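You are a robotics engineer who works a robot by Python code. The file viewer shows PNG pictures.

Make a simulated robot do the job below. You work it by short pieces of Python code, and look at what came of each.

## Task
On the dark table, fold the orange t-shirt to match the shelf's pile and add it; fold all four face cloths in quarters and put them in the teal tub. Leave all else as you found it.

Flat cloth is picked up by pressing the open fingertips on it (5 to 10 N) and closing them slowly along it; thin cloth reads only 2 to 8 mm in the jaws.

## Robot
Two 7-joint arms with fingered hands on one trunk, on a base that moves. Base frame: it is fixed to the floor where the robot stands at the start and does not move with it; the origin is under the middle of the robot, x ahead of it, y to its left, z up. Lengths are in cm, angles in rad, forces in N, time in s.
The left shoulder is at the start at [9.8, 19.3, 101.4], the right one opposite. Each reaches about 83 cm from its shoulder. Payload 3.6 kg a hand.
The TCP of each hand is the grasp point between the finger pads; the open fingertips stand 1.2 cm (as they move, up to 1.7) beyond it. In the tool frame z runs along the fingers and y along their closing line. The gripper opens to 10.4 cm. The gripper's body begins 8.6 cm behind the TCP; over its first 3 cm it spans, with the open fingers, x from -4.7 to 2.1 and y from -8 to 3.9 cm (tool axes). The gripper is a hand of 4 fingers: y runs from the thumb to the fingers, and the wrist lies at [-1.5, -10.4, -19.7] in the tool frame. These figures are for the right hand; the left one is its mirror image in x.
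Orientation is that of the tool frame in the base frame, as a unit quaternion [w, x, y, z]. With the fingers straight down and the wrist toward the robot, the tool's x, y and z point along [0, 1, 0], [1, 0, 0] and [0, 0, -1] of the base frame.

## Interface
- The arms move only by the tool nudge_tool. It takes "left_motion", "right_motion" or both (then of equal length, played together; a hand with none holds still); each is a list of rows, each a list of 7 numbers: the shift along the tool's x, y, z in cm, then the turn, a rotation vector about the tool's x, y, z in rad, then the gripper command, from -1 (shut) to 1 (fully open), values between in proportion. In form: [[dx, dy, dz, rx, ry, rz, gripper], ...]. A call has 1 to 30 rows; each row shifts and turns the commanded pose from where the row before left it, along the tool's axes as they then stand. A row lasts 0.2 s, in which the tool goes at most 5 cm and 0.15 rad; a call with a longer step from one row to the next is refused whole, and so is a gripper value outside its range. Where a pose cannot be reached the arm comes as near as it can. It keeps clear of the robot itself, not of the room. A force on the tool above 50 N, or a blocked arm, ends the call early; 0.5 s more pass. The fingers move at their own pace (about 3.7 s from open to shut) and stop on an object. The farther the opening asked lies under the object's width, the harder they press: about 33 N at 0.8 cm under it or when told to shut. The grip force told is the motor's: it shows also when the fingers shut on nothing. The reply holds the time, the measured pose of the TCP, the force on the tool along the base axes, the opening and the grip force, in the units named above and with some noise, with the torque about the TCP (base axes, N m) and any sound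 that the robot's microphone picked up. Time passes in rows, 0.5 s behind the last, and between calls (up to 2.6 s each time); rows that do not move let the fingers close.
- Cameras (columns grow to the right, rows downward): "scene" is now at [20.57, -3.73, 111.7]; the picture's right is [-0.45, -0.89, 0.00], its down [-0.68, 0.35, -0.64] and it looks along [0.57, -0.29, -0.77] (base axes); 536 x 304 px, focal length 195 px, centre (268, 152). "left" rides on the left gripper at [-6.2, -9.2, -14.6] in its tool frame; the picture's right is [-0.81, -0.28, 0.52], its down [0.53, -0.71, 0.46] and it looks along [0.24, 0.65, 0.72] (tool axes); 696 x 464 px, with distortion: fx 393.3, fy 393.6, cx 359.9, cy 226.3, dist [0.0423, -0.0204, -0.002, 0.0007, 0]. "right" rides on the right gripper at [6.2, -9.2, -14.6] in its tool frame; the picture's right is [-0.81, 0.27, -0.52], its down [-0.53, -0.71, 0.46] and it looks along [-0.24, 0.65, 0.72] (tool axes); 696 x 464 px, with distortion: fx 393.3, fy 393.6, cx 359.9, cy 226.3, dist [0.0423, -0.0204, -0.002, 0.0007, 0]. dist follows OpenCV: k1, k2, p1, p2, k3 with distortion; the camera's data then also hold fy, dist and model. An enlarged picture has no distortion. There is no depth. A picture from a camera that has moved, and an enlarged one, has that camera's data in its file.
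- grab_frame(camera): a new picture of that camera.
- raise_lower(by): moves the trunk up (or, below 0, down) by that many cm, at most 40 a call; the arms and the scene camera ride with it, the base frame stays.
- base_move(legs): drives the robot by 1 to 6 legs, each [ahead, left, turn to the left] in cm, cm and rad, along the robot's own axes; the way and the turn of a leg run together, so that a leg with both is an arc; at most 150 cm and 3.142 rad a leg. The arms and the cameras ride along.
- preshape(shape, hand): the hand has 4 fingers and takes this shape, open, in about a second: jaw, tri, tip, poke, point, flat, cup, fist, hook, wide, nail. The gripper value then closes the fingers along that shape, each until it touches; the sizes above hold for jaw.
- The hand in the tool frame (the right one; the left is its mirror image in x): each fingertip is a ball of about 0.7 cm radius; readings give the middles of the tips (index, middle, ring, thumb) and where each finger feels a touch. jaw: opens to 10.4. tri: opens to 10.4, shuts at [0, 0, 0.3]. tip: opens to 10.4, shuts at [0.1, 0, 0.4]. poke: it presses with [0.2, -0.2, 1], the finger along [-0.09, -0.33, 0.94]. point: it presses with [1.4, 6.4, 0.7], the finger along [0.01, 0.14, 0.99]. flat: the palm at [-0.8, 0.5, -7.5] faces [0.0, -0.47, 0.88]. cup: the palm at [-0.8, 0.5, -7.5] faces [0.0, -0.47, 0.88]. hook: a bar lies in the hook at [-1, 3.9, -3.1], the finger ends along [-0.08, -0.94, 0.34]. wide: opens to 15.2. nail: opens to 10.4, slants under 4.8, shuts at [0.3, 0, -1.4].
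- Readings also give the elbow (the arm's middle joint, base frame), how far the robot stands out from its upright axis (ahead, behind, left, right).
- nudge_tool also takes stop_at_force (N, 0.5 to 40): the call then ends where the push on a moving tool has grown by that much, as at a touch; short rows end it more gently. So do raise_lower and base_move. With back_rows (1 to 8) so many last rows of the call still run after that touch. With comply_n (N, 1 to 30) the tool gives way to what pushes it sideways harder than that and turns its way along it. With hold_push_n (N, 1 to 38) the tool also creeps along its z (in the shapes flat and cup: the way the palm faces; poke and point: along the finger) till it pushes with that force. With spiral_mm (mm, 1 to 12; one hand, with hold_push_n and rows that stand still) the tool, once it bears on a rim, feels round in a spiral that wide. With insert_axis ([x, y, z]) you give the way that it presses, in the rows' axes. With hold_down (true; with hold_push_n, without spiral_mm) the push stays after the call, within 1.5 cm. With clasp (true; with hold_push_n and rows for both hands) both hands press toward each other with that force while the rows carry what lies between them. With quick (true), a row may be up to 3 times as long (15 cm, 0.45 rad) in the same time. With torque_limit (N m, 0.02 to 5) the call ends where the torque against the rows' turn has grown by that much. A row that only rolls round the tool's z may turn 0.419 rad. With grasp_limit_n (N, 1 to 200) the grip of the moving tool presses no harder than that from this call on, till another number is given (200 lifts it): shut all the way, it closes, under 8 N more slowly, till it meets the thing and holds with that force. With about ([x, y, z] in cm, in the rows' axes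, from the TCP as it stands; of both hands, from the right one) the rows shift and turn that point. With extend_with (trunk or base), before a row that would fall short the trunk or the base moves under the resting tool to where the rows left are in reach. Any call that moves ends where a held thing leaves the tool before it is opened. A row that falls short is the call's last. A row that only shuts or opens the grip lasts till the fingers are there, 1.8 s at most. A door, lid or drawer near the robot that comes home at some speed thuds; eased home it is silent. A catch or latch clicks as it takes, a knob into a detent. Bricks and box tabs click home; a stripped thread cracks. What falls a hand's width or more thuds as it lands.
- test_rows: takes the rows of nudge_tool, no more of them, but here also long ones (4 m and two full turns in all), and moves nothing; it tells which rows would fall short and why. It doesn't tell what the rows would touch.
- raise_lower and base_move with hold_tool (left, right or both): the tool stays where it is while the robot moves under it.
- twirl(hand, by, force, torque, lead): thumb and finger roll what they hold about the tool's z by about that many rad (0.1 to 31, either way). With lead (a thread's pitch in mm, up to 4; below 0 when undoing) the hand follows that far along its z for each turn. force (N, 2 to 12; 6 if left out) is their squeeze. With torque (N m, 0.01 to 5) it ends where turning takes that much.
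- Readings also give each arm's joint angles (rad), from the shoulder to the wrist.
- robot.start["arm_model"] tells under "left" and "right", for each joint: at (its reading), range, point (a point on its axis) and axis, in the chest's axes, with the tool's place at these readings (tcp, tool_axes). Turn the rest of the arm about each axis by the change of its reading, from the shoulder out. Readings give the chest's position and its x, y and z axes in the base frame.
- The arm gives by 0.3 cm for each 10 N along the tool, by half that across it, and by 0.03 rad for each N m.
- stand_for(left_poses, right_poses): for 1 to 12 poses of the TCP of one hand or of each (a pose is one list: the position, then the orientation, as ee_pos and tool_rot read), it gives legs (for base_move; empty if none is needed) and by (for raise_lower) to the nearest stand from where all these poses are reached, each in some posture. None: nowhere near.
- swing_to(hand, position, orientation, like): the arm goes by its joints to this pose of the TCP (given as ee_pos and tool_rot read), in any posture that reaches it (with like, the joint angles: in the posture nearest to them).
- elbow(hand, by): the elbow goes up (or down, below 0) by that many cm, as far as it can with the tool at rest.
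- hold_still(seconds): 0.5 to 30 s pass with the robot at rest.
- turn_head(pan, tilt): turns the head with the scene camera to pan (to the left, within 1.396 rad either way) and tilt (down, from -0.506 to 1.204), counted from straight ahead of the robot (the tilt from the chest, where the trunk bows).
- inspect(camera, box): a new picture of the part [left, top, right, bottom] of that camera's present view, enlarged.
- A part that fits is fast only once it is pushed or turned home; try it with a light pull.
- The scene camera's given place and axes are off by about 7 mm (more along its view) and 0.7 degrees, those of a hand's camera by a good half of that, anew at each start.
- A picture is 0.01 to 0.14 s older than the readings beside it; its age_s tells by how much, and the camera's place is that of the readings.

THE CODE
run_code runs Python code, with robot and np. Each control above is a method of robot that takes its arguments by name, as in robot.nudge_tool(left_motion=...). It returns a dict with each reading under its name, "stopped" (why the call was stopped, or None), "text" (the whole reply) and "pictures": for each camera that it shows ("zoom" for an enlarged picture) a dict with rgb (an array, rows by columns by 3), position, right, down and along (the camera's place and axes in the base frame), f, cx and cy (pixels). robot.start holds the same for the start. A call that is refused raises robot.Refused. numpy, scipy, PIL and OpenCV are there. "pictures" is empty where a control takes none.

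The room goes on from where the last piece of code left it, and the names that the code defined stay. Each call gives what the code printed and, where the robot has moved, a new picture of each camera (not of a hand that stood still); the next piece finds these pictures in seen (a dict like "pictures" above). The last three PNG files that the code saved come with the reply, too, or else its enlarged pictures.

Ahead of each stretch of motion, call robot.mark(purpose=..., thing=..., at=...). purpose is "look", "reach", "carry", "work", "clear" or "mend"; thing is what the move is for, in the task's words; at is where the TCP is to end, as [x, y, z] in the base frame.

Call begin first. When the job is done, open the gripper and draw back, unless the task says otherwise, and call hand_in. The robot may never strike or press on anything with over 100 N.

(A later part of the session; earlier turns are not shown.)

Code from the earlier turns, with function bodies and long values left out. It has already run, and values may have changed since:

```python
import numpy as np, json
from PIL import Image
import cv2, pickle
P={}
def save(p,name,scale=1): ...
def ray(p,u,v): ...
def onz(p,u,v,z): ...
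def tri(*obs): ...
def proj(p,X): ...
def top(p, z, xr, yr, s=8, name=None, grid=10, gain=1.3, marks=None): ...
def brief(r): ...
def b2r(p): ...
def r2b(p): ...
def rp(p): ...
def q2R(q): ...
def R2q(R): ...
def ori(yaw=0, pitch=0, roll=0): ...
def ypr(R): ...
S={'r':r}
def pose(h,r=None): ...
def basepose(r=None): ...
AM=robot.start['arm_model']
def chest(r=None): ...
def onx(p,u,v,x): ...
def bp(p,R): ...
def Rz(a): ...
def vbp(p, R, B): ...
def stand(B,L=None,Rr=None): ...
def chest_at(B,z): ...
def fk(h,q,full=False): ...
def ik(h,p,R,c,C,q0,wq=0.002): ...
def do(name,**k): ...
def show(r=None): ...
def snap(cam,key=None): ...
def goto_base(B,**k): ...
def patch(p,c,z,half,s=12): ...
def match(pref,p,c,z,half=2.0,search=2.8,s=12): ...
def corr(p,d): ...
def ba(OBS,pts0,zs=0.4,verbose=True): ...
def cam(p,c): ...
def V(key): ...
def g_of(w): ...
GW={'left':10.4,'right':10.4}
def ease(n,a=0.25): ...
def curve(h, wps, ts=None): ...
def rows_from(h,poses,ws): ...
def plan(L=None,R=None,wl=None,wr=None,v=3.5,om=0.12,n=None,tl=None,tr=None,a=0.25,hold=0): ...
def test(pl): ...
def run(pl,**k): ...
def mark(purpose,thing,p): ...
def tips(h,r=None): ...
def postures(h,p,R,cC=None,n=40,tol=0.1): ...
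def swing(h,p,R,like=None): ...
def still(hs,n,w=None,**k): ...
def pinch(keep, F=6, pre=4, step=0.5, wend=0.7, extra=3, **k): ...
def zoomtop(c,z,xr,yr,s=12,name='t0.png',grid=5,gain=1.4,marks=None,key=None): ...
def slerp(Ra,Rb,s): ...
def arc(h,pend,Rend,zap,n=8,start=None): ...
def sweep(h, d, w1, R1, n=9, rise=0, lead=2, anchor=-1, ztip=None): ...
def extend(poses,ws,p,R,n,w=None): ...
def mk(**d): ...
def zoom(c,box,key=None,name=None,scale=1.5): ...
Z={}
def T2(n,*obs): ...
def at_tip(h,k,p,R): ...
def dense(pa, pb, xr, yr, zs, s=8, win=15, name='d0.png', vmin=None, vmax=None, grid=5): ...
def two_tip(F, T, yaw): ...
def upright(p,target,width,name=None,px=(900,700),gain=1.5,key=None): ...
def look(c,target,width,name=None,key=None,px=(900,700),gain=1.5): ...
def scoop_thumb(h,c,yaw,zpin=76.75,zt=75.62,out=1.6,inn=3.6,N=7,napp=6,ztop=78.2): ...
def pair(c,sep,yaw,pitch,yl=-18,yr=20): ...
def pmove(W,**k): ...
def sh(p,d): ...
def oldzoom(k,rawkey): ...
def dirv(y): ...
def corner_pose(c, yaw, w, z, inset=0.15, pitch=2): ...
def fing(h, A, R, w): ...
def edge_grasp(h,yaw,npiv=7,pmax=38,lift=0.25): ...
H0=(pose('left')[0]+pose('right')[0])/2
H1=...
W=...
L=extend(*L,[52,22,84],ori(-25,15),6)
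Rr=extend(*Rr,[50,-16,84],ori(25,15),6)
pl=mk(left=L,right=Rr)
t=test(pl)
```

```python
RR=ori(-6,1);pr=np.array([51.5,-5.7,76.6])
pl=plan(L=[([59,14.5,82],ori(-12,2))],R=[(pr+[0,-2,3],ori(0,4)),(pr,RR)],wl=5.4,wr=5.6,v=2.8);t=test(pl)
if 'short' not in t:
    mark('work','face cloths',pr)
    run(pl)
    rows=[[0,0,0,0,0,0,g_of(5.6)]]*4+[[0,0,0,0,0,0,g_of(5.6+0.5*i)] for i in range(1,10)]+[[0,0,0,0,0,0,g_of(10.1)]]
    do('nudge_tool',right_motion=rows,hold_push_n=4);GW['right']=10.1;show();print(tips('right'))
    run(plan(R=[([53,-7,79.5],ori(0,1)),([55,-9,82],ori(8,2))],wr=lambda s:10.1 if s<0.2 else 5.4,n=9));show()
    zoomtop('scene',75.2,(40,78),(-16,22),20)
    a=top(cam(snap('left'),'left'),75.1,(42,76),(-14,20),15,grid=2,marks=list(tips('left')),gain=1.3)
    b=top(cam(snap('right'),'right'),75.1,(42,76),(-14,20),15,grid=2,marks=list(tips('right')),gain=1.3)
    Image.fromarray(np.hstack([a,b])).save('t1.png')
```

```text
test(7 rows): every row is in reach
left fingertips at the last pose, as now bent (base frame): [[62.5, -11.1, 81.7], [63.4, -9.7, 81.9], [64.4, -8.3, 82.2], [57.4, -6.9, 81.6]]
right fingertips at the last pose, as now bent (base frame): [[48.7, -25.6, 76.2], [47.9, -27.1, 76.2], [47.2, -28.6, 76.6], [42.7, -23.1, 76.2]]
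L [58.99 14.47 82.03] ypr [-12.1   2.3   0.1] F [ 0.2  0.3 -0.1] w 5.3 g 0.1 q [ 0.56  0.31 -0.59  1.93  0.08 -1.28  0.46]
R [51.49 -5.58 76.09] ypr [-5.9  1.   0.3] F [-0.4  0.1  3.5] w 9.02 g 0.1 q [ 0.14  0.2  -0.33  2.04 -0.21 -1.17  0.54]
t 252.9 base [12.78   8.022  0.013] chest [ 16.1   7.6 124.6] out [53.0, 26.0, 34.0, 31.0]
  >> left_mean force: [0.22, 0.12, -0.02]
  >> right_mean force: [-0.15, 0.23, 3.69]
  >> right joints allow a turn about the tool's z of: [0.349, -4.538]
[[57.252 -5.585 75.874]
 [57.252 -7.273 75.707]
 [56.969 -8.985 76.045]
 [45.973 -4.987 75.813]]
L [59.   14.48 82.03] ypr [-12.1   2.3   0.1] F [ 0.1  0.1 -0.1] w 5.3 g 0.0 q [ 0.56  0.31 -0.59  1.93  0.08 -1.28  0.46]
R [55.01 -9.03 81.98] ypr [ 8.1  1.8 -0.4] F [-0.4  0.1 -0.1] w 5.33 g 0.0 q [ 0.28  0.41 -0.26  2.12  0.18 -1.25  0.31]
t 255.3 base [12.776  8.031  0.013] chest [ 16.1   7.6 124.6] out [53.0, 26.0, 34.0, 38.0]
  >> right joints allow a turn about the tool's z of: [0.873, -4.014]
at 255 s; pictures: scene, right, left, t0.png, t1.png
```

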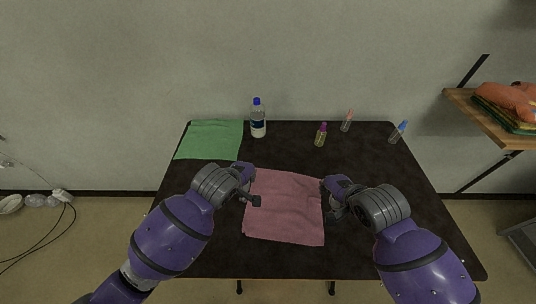

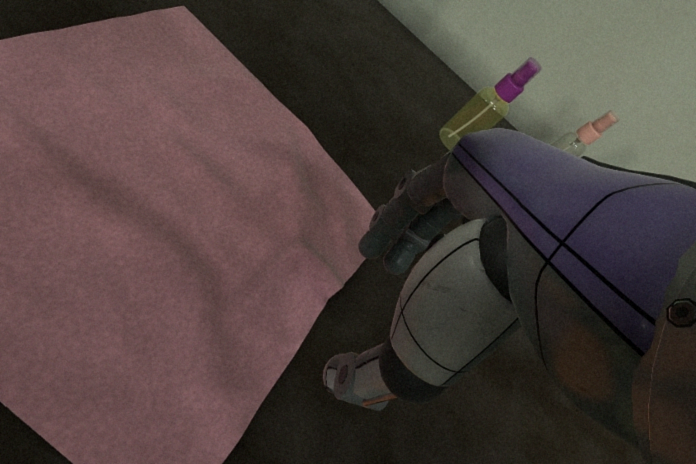

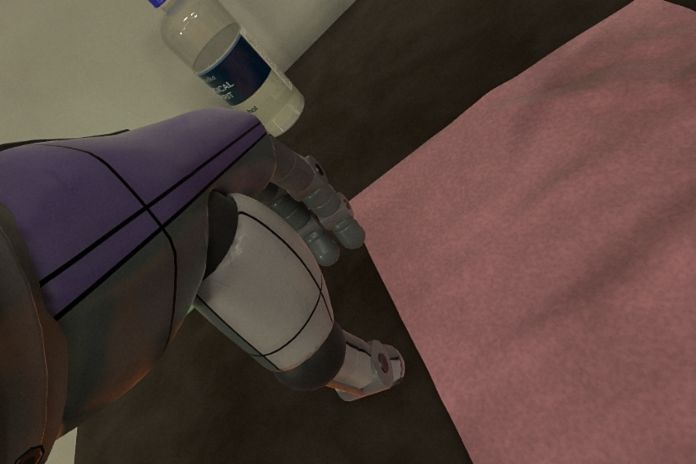

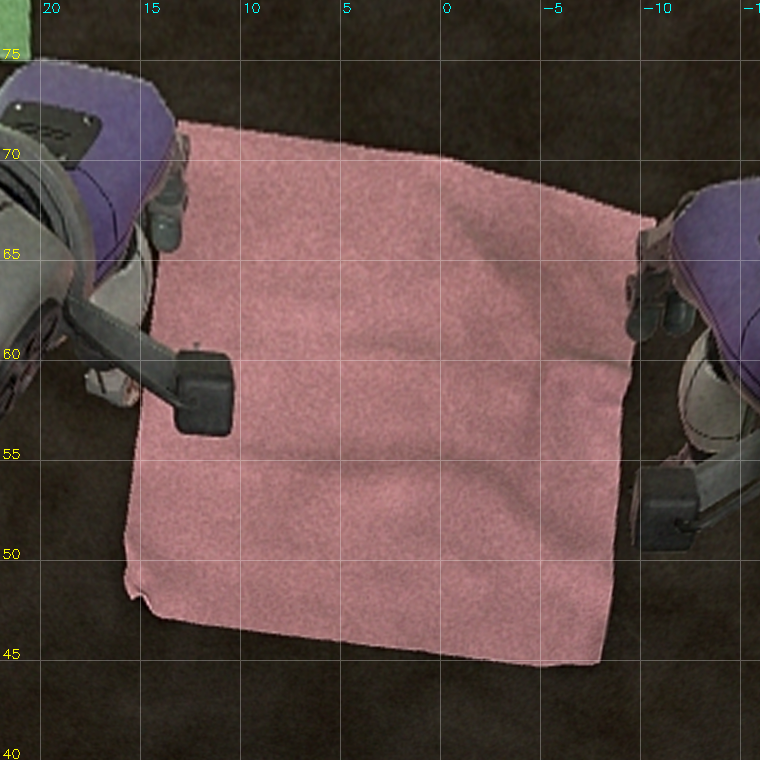

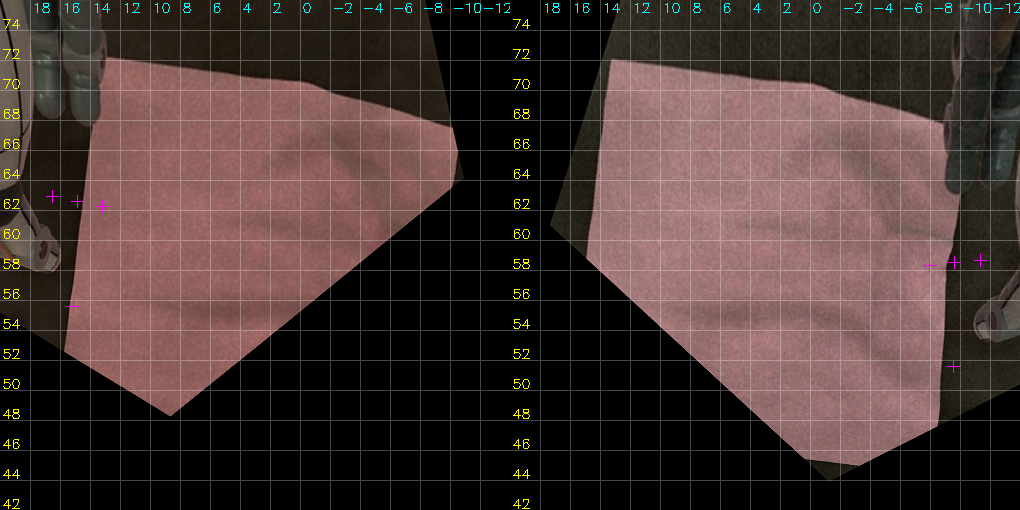

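```python
RL=ori(-7.5,1.5);RR=ori(-7.5,1.5)
pL=np.array([59.3,12.6,76.6]);pR=np.array([56.7,-6.5,76.6])
pl=plan(L=[(pL+[0,0,2],RL),(pL,RL)],R=[(pR+[0,0,2],RR),(pR,RR)],wl=5.3,wr=5.3,v=1.8);t=test(pl)
if 'short' not in t:
    mark('reach','face cloths',pR)
    run(pl)
    r=pinch({'left':0,'right':0},F=7,pre=4,step=0.45,extra=4,grasp_limit_n=16);show();print(r['left_fingertips'],r['right_fingertips'])
    zoomtop('scene',75.2,(40,78),(-16,22),20)
```

```text
test(5 rows): every row is in reach
left fingertips at the last pose, as now bent (base frame): [[62.3, -12.9, 76.3], [63.2, -11.4, 76.4], [64.0, -9.9, 76.7], [56.6, -8.9, 76.2]]
right fingertips at the last pose, as now bent (base frame): [[53.4, -28.5, 76.3], [52.5, -30.0, 76.2], [51.7, -31.5, 76.5], [47.2, -25.7, 76.2]]
L [59.35 12.55 76.15] ypr [-7.7  1.9 -0.1] F [0.1 0.  6.7] w 0.75 g 16.1 q [ 0.53  0.22 -0.62  1.73 -0.06 -1.13  0.55]
R [56.74 -6.44 76.12] ypr [-7.4  1.9  0.3] F [0.1 0.7 8. ] w 0.57 g 16.2 q [ 0.31  0.24 -0.36  1.89 -0.16 -1.17  0.6 ]
t 264.5 base [12.776  8.031  0.013] chest [ 16.    7.7 124.6] out [52.0, 26.0, 31.0, 32.0]
  >> left_mean force: [0.55, -0.2, 6.56]
  >> right_mean force: [0.1, 0.13, 6.58]
  >> left joints allow a turn about the tool's z of: [2.793, -1.222]
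  >> right joints allow a turn about the tool's z of: [0.524, -4.014]
[[-0.54, 1.0, 0.23], [1.16, 1.0, 0.3], [2.81, 0.58, -0.03], [-0.12, -0.35, 0.07]] [[0.68, 0.94, 0.4], [-1.09, 0.79, 0.25], [-2.67, 0.49, 0.04], [0.14, -0.32, -0.02]]
at 264 s; pictures: scene, right, left, t0.png
```

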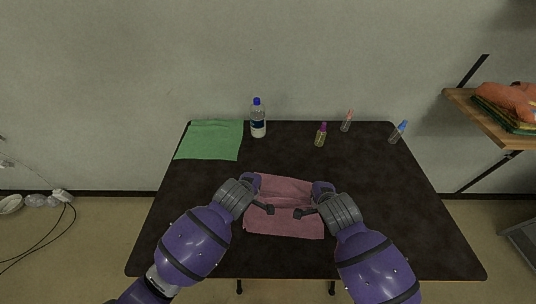

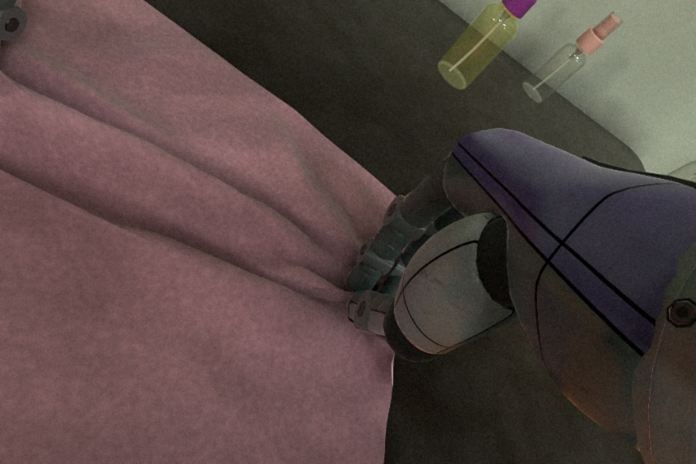

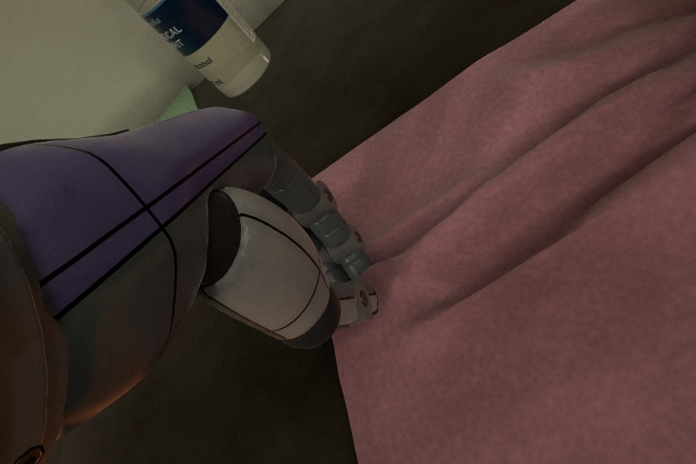

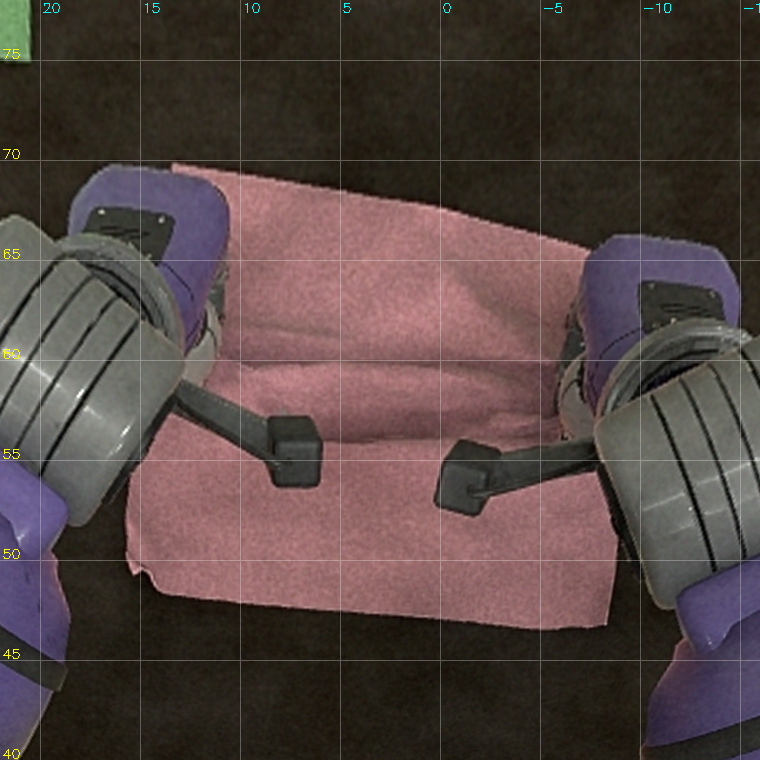

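```python
W=[pair([59,3,82],19.3,-8,8,0,0),pair([63,3,88],19.4,-10,25,-3,3),pair([66,3,90.5],19.4,-12,36,-5,5)]
pl=pmove(W,v=1.8);t=test(pl)
if 'short' not in t:
    mark('work','face cloths',W[-1][1][0])
    run(pl);show()
    zoom('scene',[225,110,345,200],'a','z1.png',1.8)
```

```text
test(14 rows): every row is in reach
left fingertips at the last pose, as now bent (base frame): [[68.3, -15.0, 90.4], [69.3, -13.8, 90.4], [70.0, -12.2, 90.4], [67.6, -13.9, 89.8]]
right fingertips at the last pose, as now bent (base frame): [[58.0, -30.1, 90.3], [57.0, -31.5, 90.3], [55.9, -32.7, 90.4], [56.7, -30.0, 89.9]]
L [68.07 12.53 90.07] ypr [-16.7  35.5  -0.2] F [ 0.3  0.1 -0.3] w 0.47 g 16.5 q [ 0.56  0.33 -0.55  1.87 -0.14 -0.67  0.53]
R [64.03 -6.53 90.12] ypr [-7.1 35.8  0. ] F [-1.1 -1.8  0.9] w 0.44 g 15.9 q [ 0.29  0.22 -0.36  2.07 -0.57 -0.86  0.75]
t 267.7 base [12.776  8.031  0.013] chest [ 16.1   7.6 124.6] out [58.0, 26.0, 35.0, 31.0]
  >> left joints allow a turn about the tool's z of: [1.047, -0.698]
  >> right joints allow a turn about the tool's z of: [0.349, -5.411]
at 269 s; pictures: scene, right, left, z1.png
```

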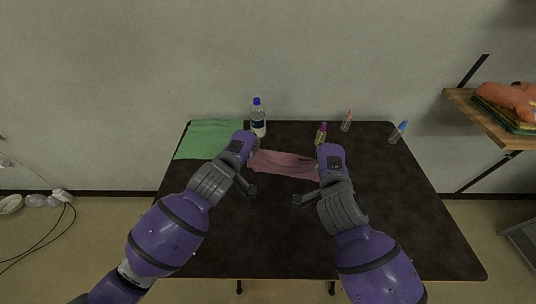

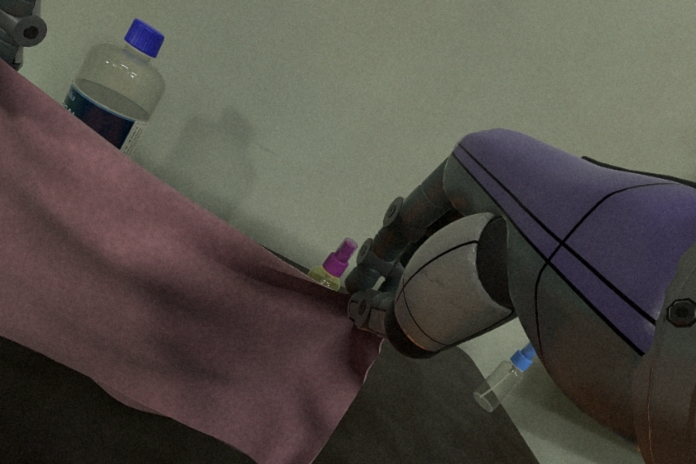

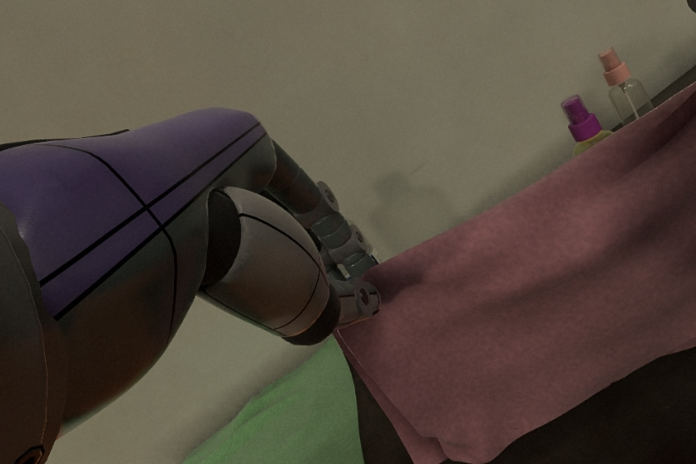

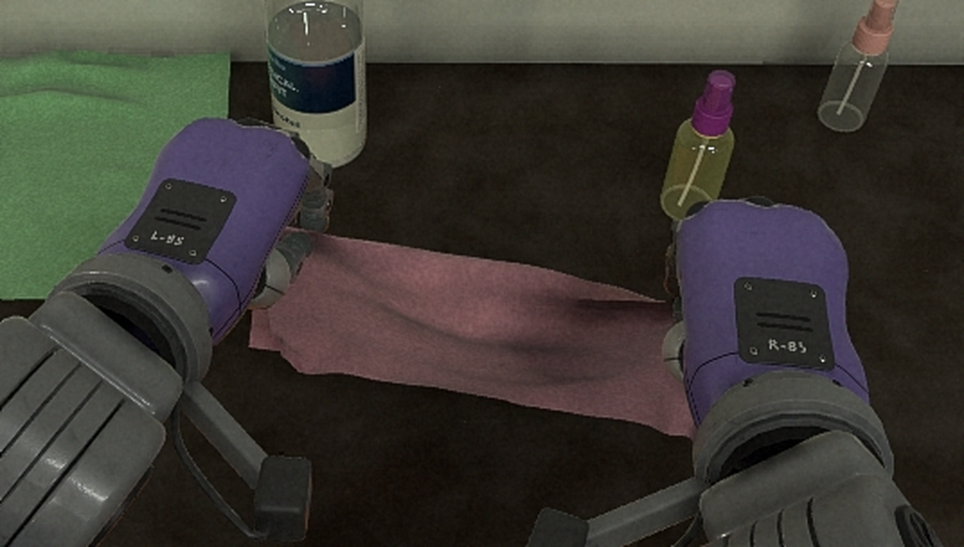

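```python
W=[pair([65,3,87],19.4,-12,38,-5,5),pair([61.5,3.5,83.3],19.4,-12,38,-5,5),pair([57,4.3,79.3],19.4,-12,38,-5,5),pair([53,5,76.8],19.4,-12,38,-5,5)]
pl=pmove(W,v=1.9,a=0.18);t=test(pl)
if 'short' not in t:
    run(pl);show()
    mark('clear','face cloths',[50,-12,84])
    L=sweep('left',-dirv(-17)*4+[0,0,-0.1],4.6,ori(-17,36),n=11,lead=5,anchor=-1);Rr=sweep('right',-dirv(-7)*4+[0,0,-0.1],4.6,ori(-7,36),n=11,lead=5,anchor=-1)
    L=extend(*L,[56,25,84],ori(-15,15),6);Rr=extend(*Rr,[51,-11,84],ori(20,15),6)
    pl=mk(left=L,right=Rr);t=test(pl)
    if 'short' not in t:
        run(pl);show()
        zoomtop('scene',75.4,(42,74),(-14,24),22)
        look('right',[56,4,75.5],32,'z1.png','d')
```

```text
test(13 rows): every row is in reach
left fingertips at the last pose, as now bent (base frame): [[56.9, -8.4, 77.1], [58.0, -7.1, 77.1], [58.6, -5.3, 77.1], [56.2, -7.2, 76.5]]
right fingertips at the last pose, as now bent (base frame): [[46.7, -23.3, 77.0], [45.7, -24.6, 77.0], [44.5, -25.8, 77.1], [45.5, -23.3, 76.6]]
L [55.05 14.49 76.87] ypr [-17.   37.9   0.2] F [0.2 0.1 0. ] w 0.47 g 15.9 q [ 0.02  0.17 -0.32  1.78 -0.51 -0.1   0.56]
R [50.99 -4.47 76.8 ] ypr [-7.  37.8 -0.2] F [-0.9 -1.5  1.3] w 0.42 g 15.9 q [-0.09  0.23 -0.48  1.85 -1.44 -0.64  1.59]
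t 272.2 base [12.78   8.022  0.013] chest [ 16.    7.6 124.7] out [45.0, 26.0, 30.0, 32.0]
  >> left joints allow a turn about the tool's z of: [2.094, -0.175]
  >> right joints allow a turn about the tool's z of: [0.175, -5.411]
test(17 rows): every row is in reach
left fingertips at the last pose, as now bent (base frame): [[61.8, 1.0, 83.8], [62.9, 2.3, 83.8], [63.4, 4.0, 84.1], [61.0, 2.2, 83.8]]
right fingertips at the last pose, as now bent (base frame): [[44.1, -28.8, 83.9], [43.8, -30.4, 83.9], [43.4, -32.1, 84.1], [42.9, -29.4, 83.9]]
L [56.   24.99 83.98] ypr [-15.2  14.8   0.2] F [ 0.2 -0.1 -0.1] w 4.6 g 0.0 q [ 0.3   0.77 -0.47  2.15  0.17 -0.84  0.6 ]
R [ 50.94 -10.98  84.06] ypr [19.9 15.  -0.1] F [-0.2 -0.7  0.5] w 4.55 g 0.1 q [ 0.17  1.04 -0.54  2.26  0.03 -0.7   0.87]
t 276.0 base [12.776  8.031  0.013] chest [ 16.    7.6 124.7] out [49.0, 26.0, 48.0, 53.0]
  >> left joints allow a turn about the tool's z of: [4.712, -1.396]
  >> right joints allow a turn about the tool's z of: [1.92, -0.524]
at 276 s; pictures: scene, right, left, t0.png, z1.png
```

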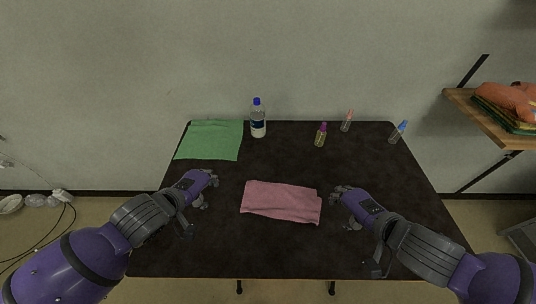

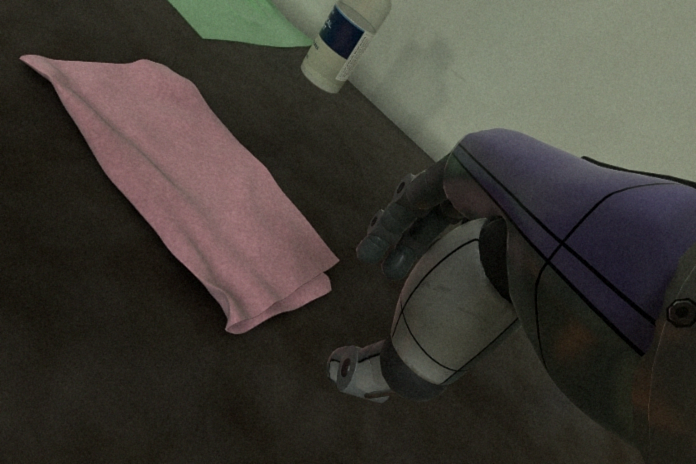

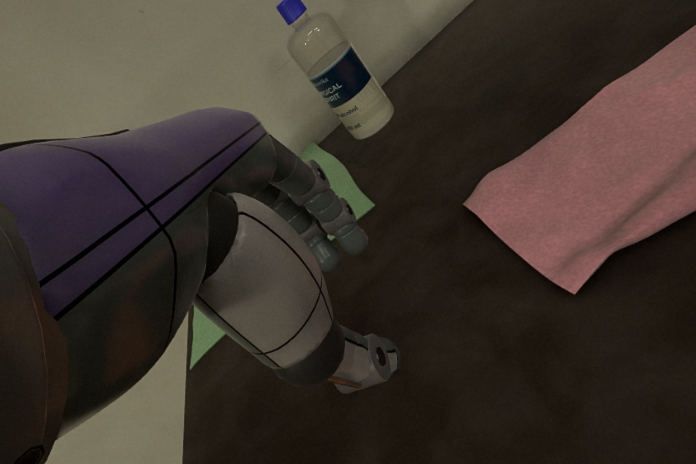

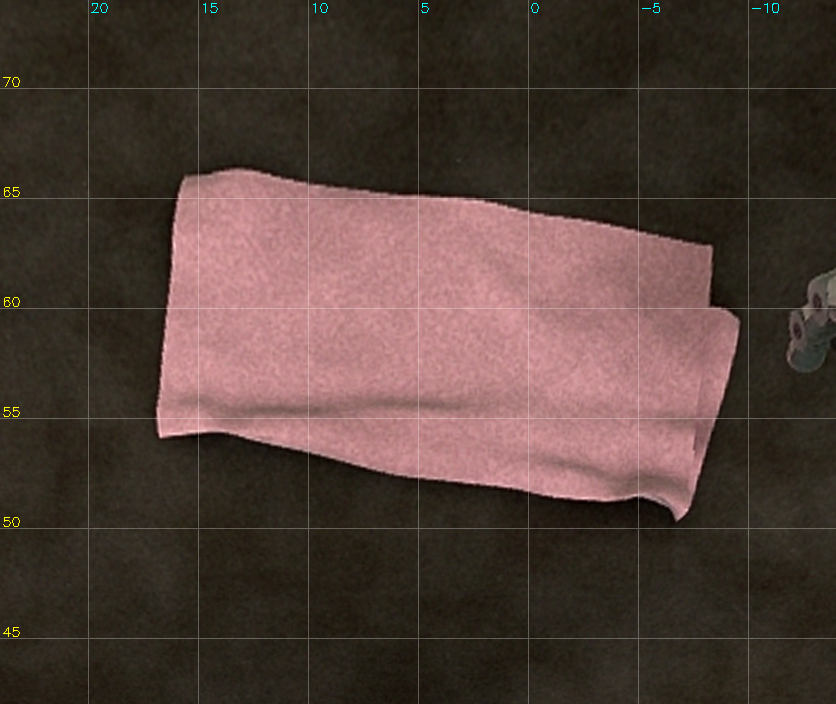

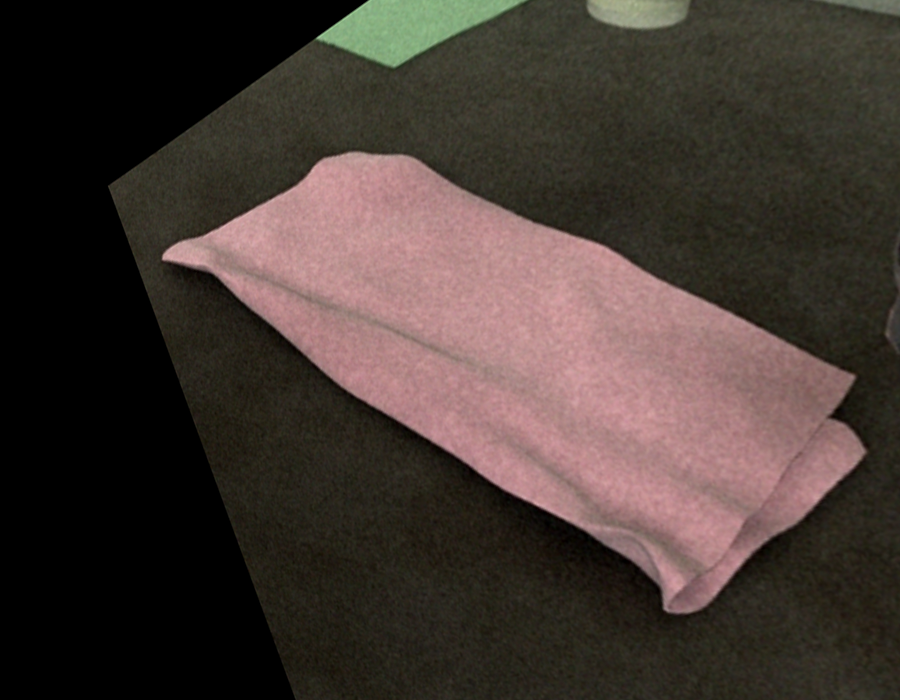

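```python
show()
```

```text
L [56.   24.99 83.98] ypr [-15.2  14.8   0.2] F [ 0.2 -0.1 -0.1] w 4.6 g 0.0 q [ 0.3   0.77 -0.47  2.15  0.17 -0.84  0.6 ]
R [ 50.94 -10.98  84.06] ypr [19.9 15.  -0.1] F [-0.2 -0.7  0.5] w 4.55 g 0.1 q [ 0.17  1.04 -0.54  2.26  0.03 -0.7   0.87]
t 276.0 base [12.776  8.031  0.013] chest [ 16.    7.6 124.7] out [49.0, 26.0, 48.0, 53.0]
  >> left joints allow a turn about the tool's z of: [4.712, -1.396]
  >> right joints allow a turn about the tool's z of: [1.92, -0.524]
at 276 s; pictures: none, as the robot has not moved
```

```python
Image.fromarray(np.asarray(snap('scene')['rgb']).astype(np.uint8)).resize((1072,608),Image.LANCZOS).save('s.png')
im=zoomtop('scene',75.3,(42,76),(-16,24),s=20,name='t0.png',grid=5)
im=zoomtop('scene',75.3,(66,102),(12,50),s=20,name='t1.png',grid=5)
```

```text
at 276 s; pictures: s.png, t0.png, t1.png
```

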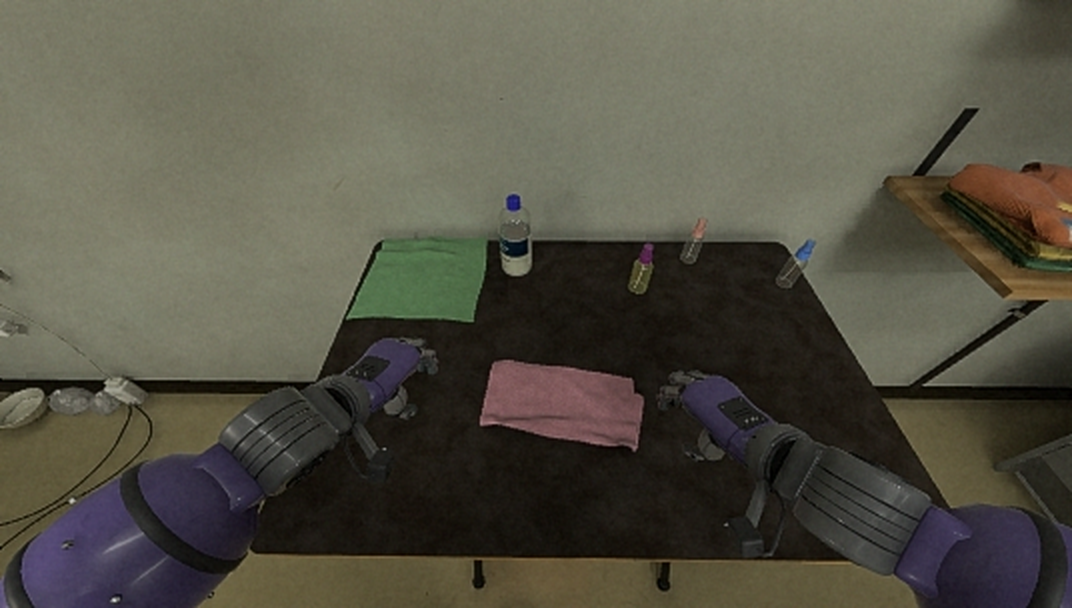

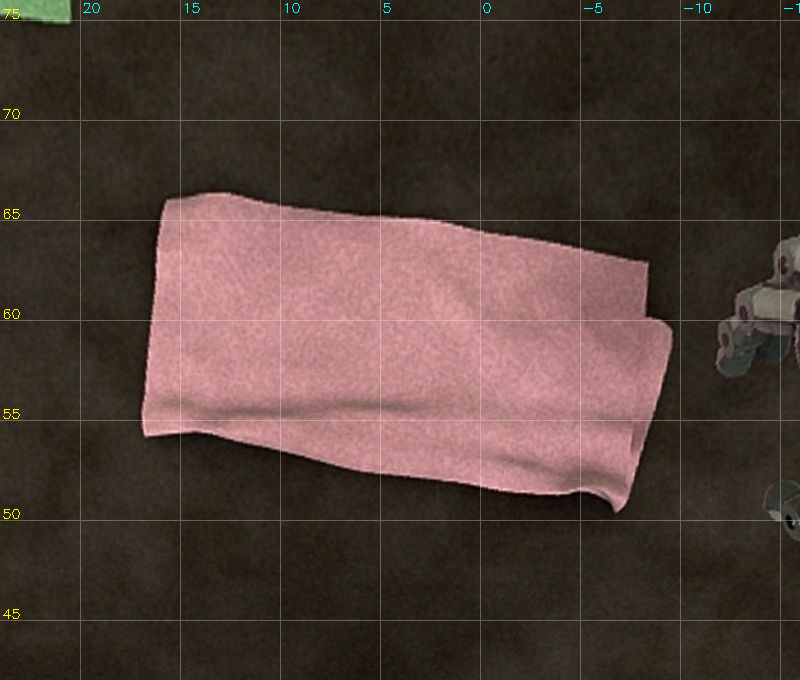

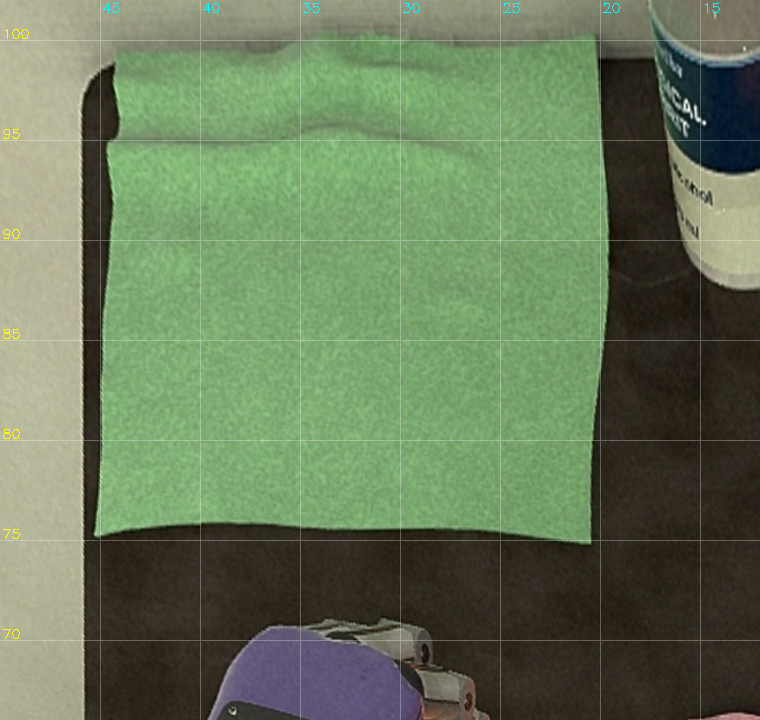

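```python
def reach(h,p,R,B,z,q0=None):
    c,C=chest_at(B,z);q0=S['r'][h+'_joint angles'] if q0 is None else q0
    q,ep,er,pts=ik(h,p,R,c,C,q0);lo,hi=np.array(AM[h]['range']).T
    return 'ep %.1f er %.1f d %.1f marg %.2f elbow %s'%(ep,er,np.linalg.norm(pts[5]-pts[1]),np.minimum(q-lo,hi-q).min(),np.round(pts[3]))
for B,z in (((13,30,0),118),((13,30,0),112),((13,30,0),106),((15,30,0),112)):
    print(B,z)
    for X in (87.7,70,58):
        print('  ',X,'L',reach('left',(X,42.3,76.1),ori(0,1.5),B,z),'| R',reach('right',(X,23.5,76.1),ori(0,1.5),B,z))
look('scene',(88,30,76),42,'a.png');
look('left',(88,33,75),36,'b.png');
```

```text
(13, 30, 0) 118
   87.7 L ep 1.1 er 2.1 d 60.3 marg 0.16 elbow [ 48.  46. 106.] | R ep 1.6 er 3.1 d 60.3 marg 0.16 elbow [ 48.  16. 106.]
   70 L ep 0.0 er 0.0 d 45.8 marg 0.73 elbow [34. 58. 91.] | R ep 0.0 er 0.0 d 46.9 marg 0.66 elbow [36.  5. 92.]
   58 L ep 0.0 er 0.0 d 35.8 marg 0.45 elbow [25. 61. 89.] | R ep 0.0 er 0.0 d 37.2 marg 0.50 elbow [29.  0. 89.]
(13, 30, 0) 112
   87.7 L ep 0.0 er 0.0 d 58.6 marg 0.47 elbow [48. 50. 97.] | R ep 0.0 er 0.0 d 59.5 marg 0.37 elbow [49. 14. 99.]
   70 L ep 0.0 er 0.0 d 41.9 marg 0.56 elbow [36. 59. 86.] | R ep 0.0 er 0.0 d 43.1 marg 0.53 elbow [39.  4. 87.]
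   58 L ep 0.0 er 0.0 d 31.2 marg 0.26 elbow [28. 62. 83.] | R ep 0.0 er 0.0 d 32.8 marg 0.32 elbow [32. -0. 84.]
(13, 30, 0) 106
   87.7 L ep 0.0 er 0.0 d 55.9 marg 0.53 elbow [49. 52. 90.] | R ep 0.0 er 0.0 d 56.8 marg 0.46 elbow [50. 11. 92.]
   70 L ep 0.0 er 0.0 d 38.7 marg 0.37 elbow [39. 59. 81.] | R ep 0.0 er 0.0 d 39.9 marg 0.34 elbow [42.  3. 82.]
   58 L ep 0.0 er 0.0 d 27.4 marg 0.12 elbow [32. 62. 78.] | R ep 0.0 er 0.0 d 29.1 marg 0.11 elbow [35.  2. 78.]
(15, 30, 0) 112
   87.7 L ep 0.0 er 0.0 d 56.7 marg 0.52 elbow [49. 52. 94.] | R ep 0.0 er 0.0 d 57.6 marg 0.45 elbow [50. 11. 96.]
   70 L ep 0.0 er 0.0 d 40.1 marg 0.53 elbow [37. 60. 85.] | R ep 0.0 er 0.0 d 41.3 marg 0.50 elbow [39.  3. 86.]
   58 L ep 0.0 er 0.0 d 29.6 marg 0.20 elbow [28. 62. 83.] | R ep 0.0 er 0.0 d 31.2 marg 0.26 elbow [32.  0. 83.]
at 276 s; pictures: a.png, b.png
```

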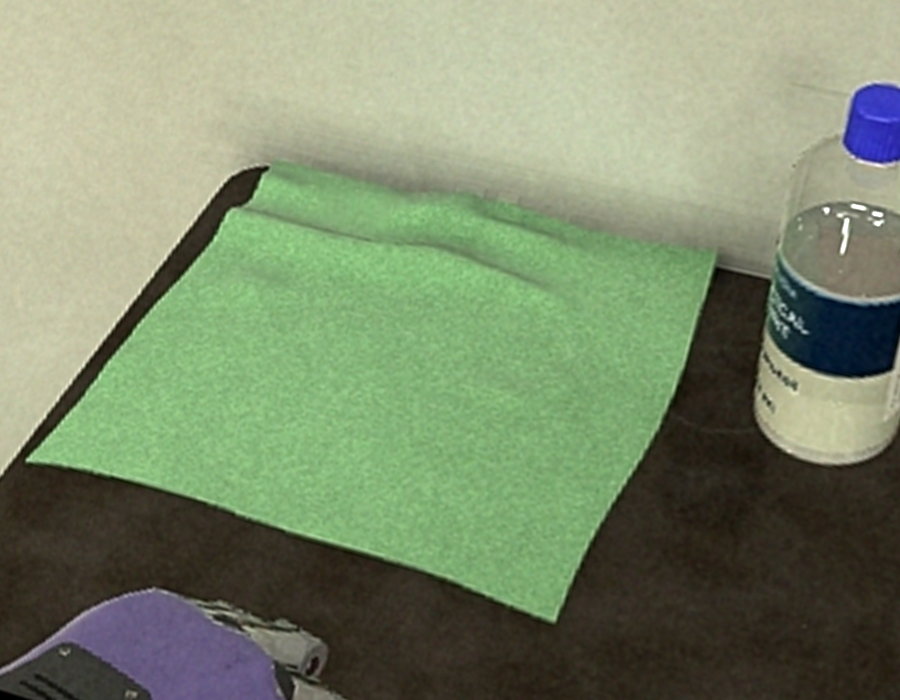

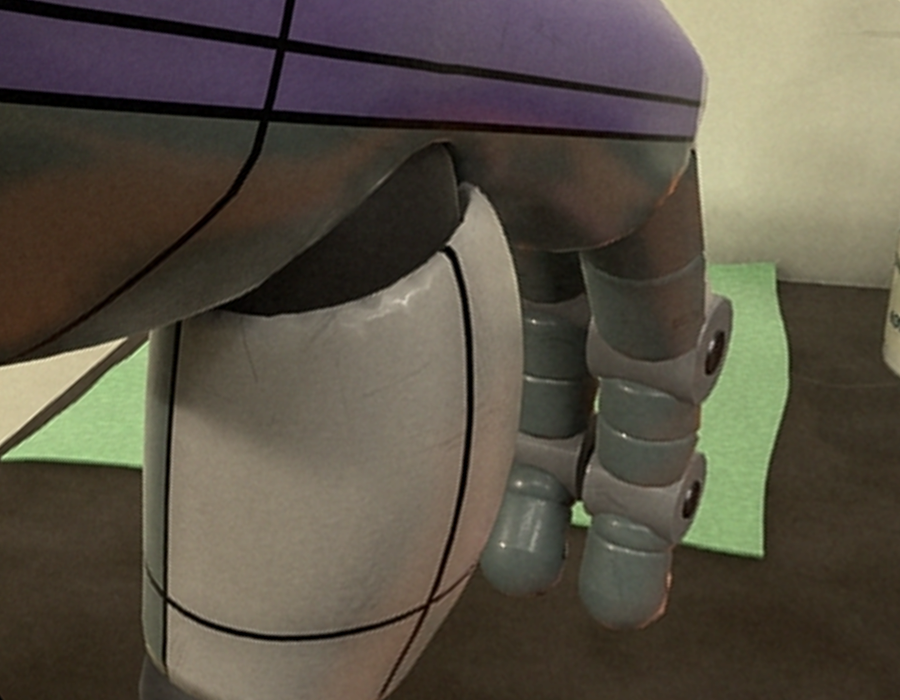

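```python
p=cam(snap('scene'),'scene');top(p,0,(-20,110),(-30,130),5,'t0.png',10,1.2)
for B,z in (((13,20,0),124.7),((13,20,0),119),((13,22,0),119)):
    print(B,z)
    print('  drag L',reach('left',(80.3,42.3,76.1),ori(-8,1.5),B,z),'| R',reach('right',(80.3,23.5,76.1),ori(10,1.5),B,z))
    print('  drag20 L',reach('left',(80.3,42.3,77),ori(-8,20),B,z),'| R',reach('right',(80.3,23.5,77),ori(15,20),B,z))
    print('  mid L',reach('left',(70,42.3,76.1),ori(0,1.5),B,z),'| R',reach('right',(70,23.5,76.1),ori(0,1.5),B,z))
    print('  lay L',reach('left',(52,42.3,76.8),ori(0,38),B,z),'| R',reach('right',(52,23.5,76.8),ori(0,38),B,z))
    print('  2nd L',reach('left',(60,33,76.1),ori(-90,1.5),B,z),'| R',reach('right',(58.6,4.5,76.1),ori(82,1.5),B,z))
```

```text
(13, 20, 0) 124.7
  drag L ep 0.0 er 0.0 d 59.9 marg 0.39 elbow [ 43.  44. 106.] | R ep 1.9 er 2.9 d 60.3 marg 0.16 elbow [ 43.  10. 109.]
  drag20 L ep 0.0 er 0.0 d 57.1 marg 0.80 elbow [ 37.  50. 102.] | R ep 0.0 er 0.0 d 59.7 marg 0.27 elbow [ 41.   7. 104.]
  mid L ep 0.0 er 0.0 d 50.7 marg 0.87 elbow [32. 52. 99.] | R ep 0.0 er 0.0 d 54.8 marg 0.37 elbow [ 37.   4. 100.]
  lay L ep 0.0 er 0.0 d 41.0 marg 0.67 elbow [ 13.  60. 101.] | R ep 0.0 er 0.0 d 45.9 marg 0.59 elbow [18. -3. 93.]
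  2nd L ep 0.0 er 0.0 d 52.8 marg 0.68 elbow [ 34.  51. 100.] | R ep 0.0 er 0.0 d 50.6 marg 0.95 elbow [ 33. -17. 103.]
(13, 20, 0) 119
  drag L ep 0.0 er 0.0 d 56.0 marg 0.75 elbow [41. 49. 98.] | R ep 0.0 er 0.0 d 59.1 marg 0.25 elbow [ 45.   7. 102.]
  drag20 L ep 0.0 er 0.0 d 52.8 marg 0.89 elbow [36. 53. 96.] | R ep 0.0 er 0.0 d 55.6 marg 0.42 elbow [41.  2. 96.]
  mid L ep 0.0 er 0.0 d 46.4 marg 0.91 elbow [32. 54. 94.] | R ep 0.0 er 0.0 d 50.9 marg 0.40 elbow [37.  3. 93.]
  lay L ep 0.0 er 0.0 d 35.0 marg 0.42 elbow [ 3. 46. 92.] | R ep 0.0 er 0.0 d 40.7 marg 0.59 elbow [17. -3. 87.]
  2nd L ep 0.0 er 0.0 d 48.6 marg 0.76 elbow [35. 56. 98.] | R ep 0.0 er 0.0 d 46.4 marg 0.93 elbow [ 34. -21. 102.]
(13, 22, 0) 119
  drag L ep 0.0 er 0.0 d 55.9 marg 0.73 elbow [41. 50. 98.] | R ep 0.0 er 0.0 d 58.5 marg 0.31 elbow [ 44.   8. 101.]
  drag20 L ep 0.0 er 0.0 d 52.6 marg 0.83 elbow [36. 53. 95.] | R ep 0.0 er 0.0 d 55.0 marg 0.48 elbow [40.  2. 96.]
  mid L ep 0.0 er 0.0 d 46.3 marg 0.89 elbow [32. 55. 94.] | R ep 0.0 er 0.0 d 50.1 marg 0.45 elbow [37.  3. 93.]
  lay L ep 0.0 er 0.0 d 34.8 marg 0.41 elbow [ 3. 47. 92.] | R ep 0.0 er 0.0 d 39.7 marg 0.61 elbow [16. -2. 87.]
  2nd L ep 0.0 er 0.0 d 48.5 marg 0.69 elbow [35. 56. 96.] | R ep 0.0 er 0.0 d 46.7 marg 0.90 elbow [ 33. -19. 100.]
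at 276 s; pictures: t0.png
```

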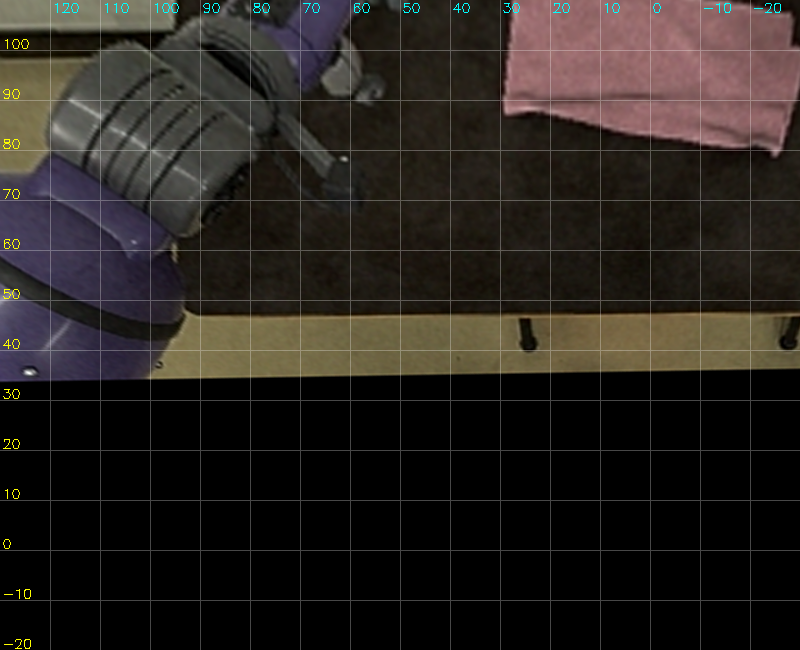

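```python
for k,p in P.items():
    try: print(k,np.round(p['position']),np.round(p['along'],2),p['rgb'].shape)
    except Exception as e: print(k,type(p))
ims=[np.asarray(p['rgb']).astype(np.uint8) for c,p in robot.start['pictures'].items()]
Image.fromarray(np.hstack([cv2.resize(i,(696,464)) for i in ims])).save('a.png')
Image.fromarray(np.asarray(snap('left')['rgb']).astype(np.uint8)).save('b.png')
Image.fromarray(np.asarray(snap('right')['rgb']).astype(np.uint8)).save('c.png')
```

```text
s0 [ 21.  -4. 112.] [ 0.57 -0.29 -0.77] (304, 536, 3)
l0 [ 49.  -1. 104.] [ 0.65  0.24 -0.72] (464, 696, 3)
r0 [ 39. -28. 112.] [ 0.64 -0.24 -0.72] (464, 696, 3)
s1 [ 17.  -9. 117.] [ 0.34 -0.87 -0.34] (304, 536, 3)
z1 [ 17.  -9. 117.] [ 0.34 -0.87 -0.34] (304, 536, 3)
z2 [ 17.  -9. 117.] [ 0.34 -0.87 -0.34] (304, 536, 3)
s2 [ 22.   2. 114.] [ 0.8   0.2  -0.56] (304, 536, 3)
z3 [ 49.  -1. 104.] [ 0.65  0.24 -0.72] (460, 696, 3)
z4 [ 22.   2. 114.] [ 0.8   0.2  -0.56] (304, 536, 3)
z5 [ 39. -28. 112.] [ 0.64 -0.24 -0.72] (460, 696, 3)
s3 [  9.  -9. 141.] [ 0.35 -0.78 -0.52] (304, 536, 3)
l1 [ 49.  -1. 128.] [ 0.65  0.24 -0.72] (464, 696, 3)
r1 [ 39. -28. 137.] [ 0.64 -0.24 -0.73] (464, 696, 3)
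z6 [  9.  -9. 141.] [ 0.35 -0.78 -0.52] (304, 536, 3)
z7 [  9.  -9. 141.] [ 0.35 -0.78 -0.52] (304, 536, 3)
z8 [  9.  -9. 141.] [ 0.35 -0.78 -0.52] (304, 536, 3)
s4 [ 13.   0. 137.] [ 0.58  0.   -0.81] (304, 536, 3)
s5 [ 30.  -4. 129.] [ 0.54 -0.22 -0.81] (304, 536, 3)
l2 [ 60. -16. 122.] [ 0.69 -0.02 -0.73] (464, 696, 3)
r2 [ 41. -38. 130.] [ 0.51 -0.47 -0.72] (464, 696, 3)
s6 [ 28.  -2. 136.] [ 0.54 -0.22 -0.81] (304, 536, 3)
l3 [42.  2. 95.] [ 0.69  0.03 -0.72] (464, 696, 3)
r3 [ 32. -10.  95.] [ 0.44 -0.53 -0.72] (464, 696, 3)
l4 [43.  2. 91.] [ 0.7   0.04 -0.72] (464, 696, 3)
r4 [ 31. -10.  91.] [ 0.44 -0.54 -0.72] (464, 696, 3)
l5 [42.  2. 92.] [ 0.71  0.02 -0.7 ] (464, 696, 3)
s7 [  3. -79. 138.] [ 0.76 -0.3  -0.58] (304, 536, 3)
at 276 s; pictures: b.png, c.png
```

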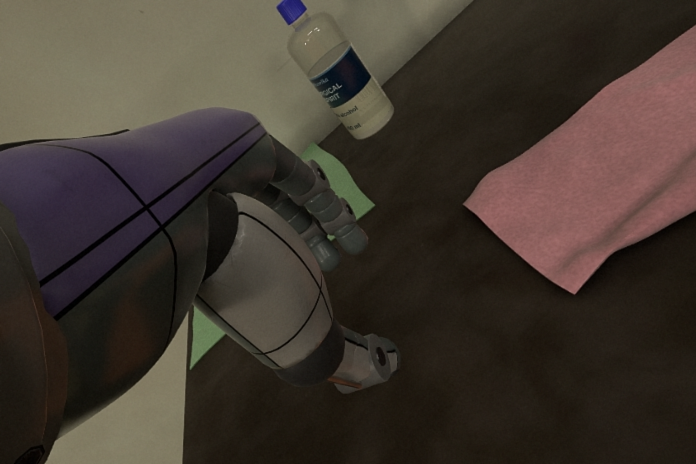

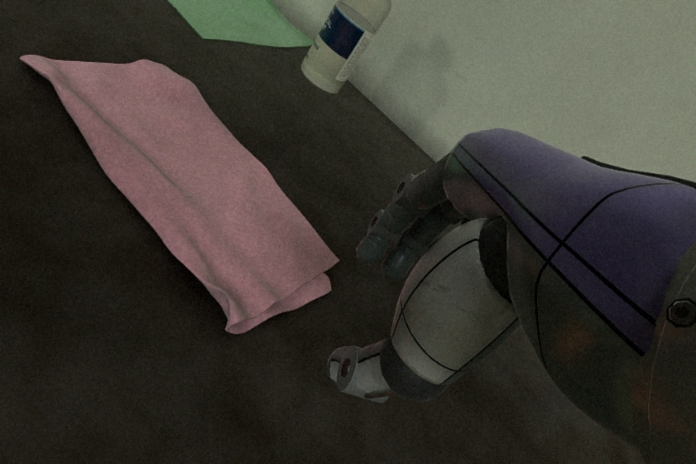

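```python
Image.fromarray(np.asarray(P['s2']['rgb']).astype(np.uint8)).resize((1072,608),Image.LANCZOS).save('a.png')
Image.fromarray(np.asarray(P['s4']['rgb']).astype(np.uint8)).resize((1072,608),Image.LANCZOS).save('b.png')
top(cam(P['s4'],'scene'),0,(-20,110),(-30,130),5,'t0.png',10,1.2);
```

```text
at 276 s; pictures: a.png, b.png, t0.png
```

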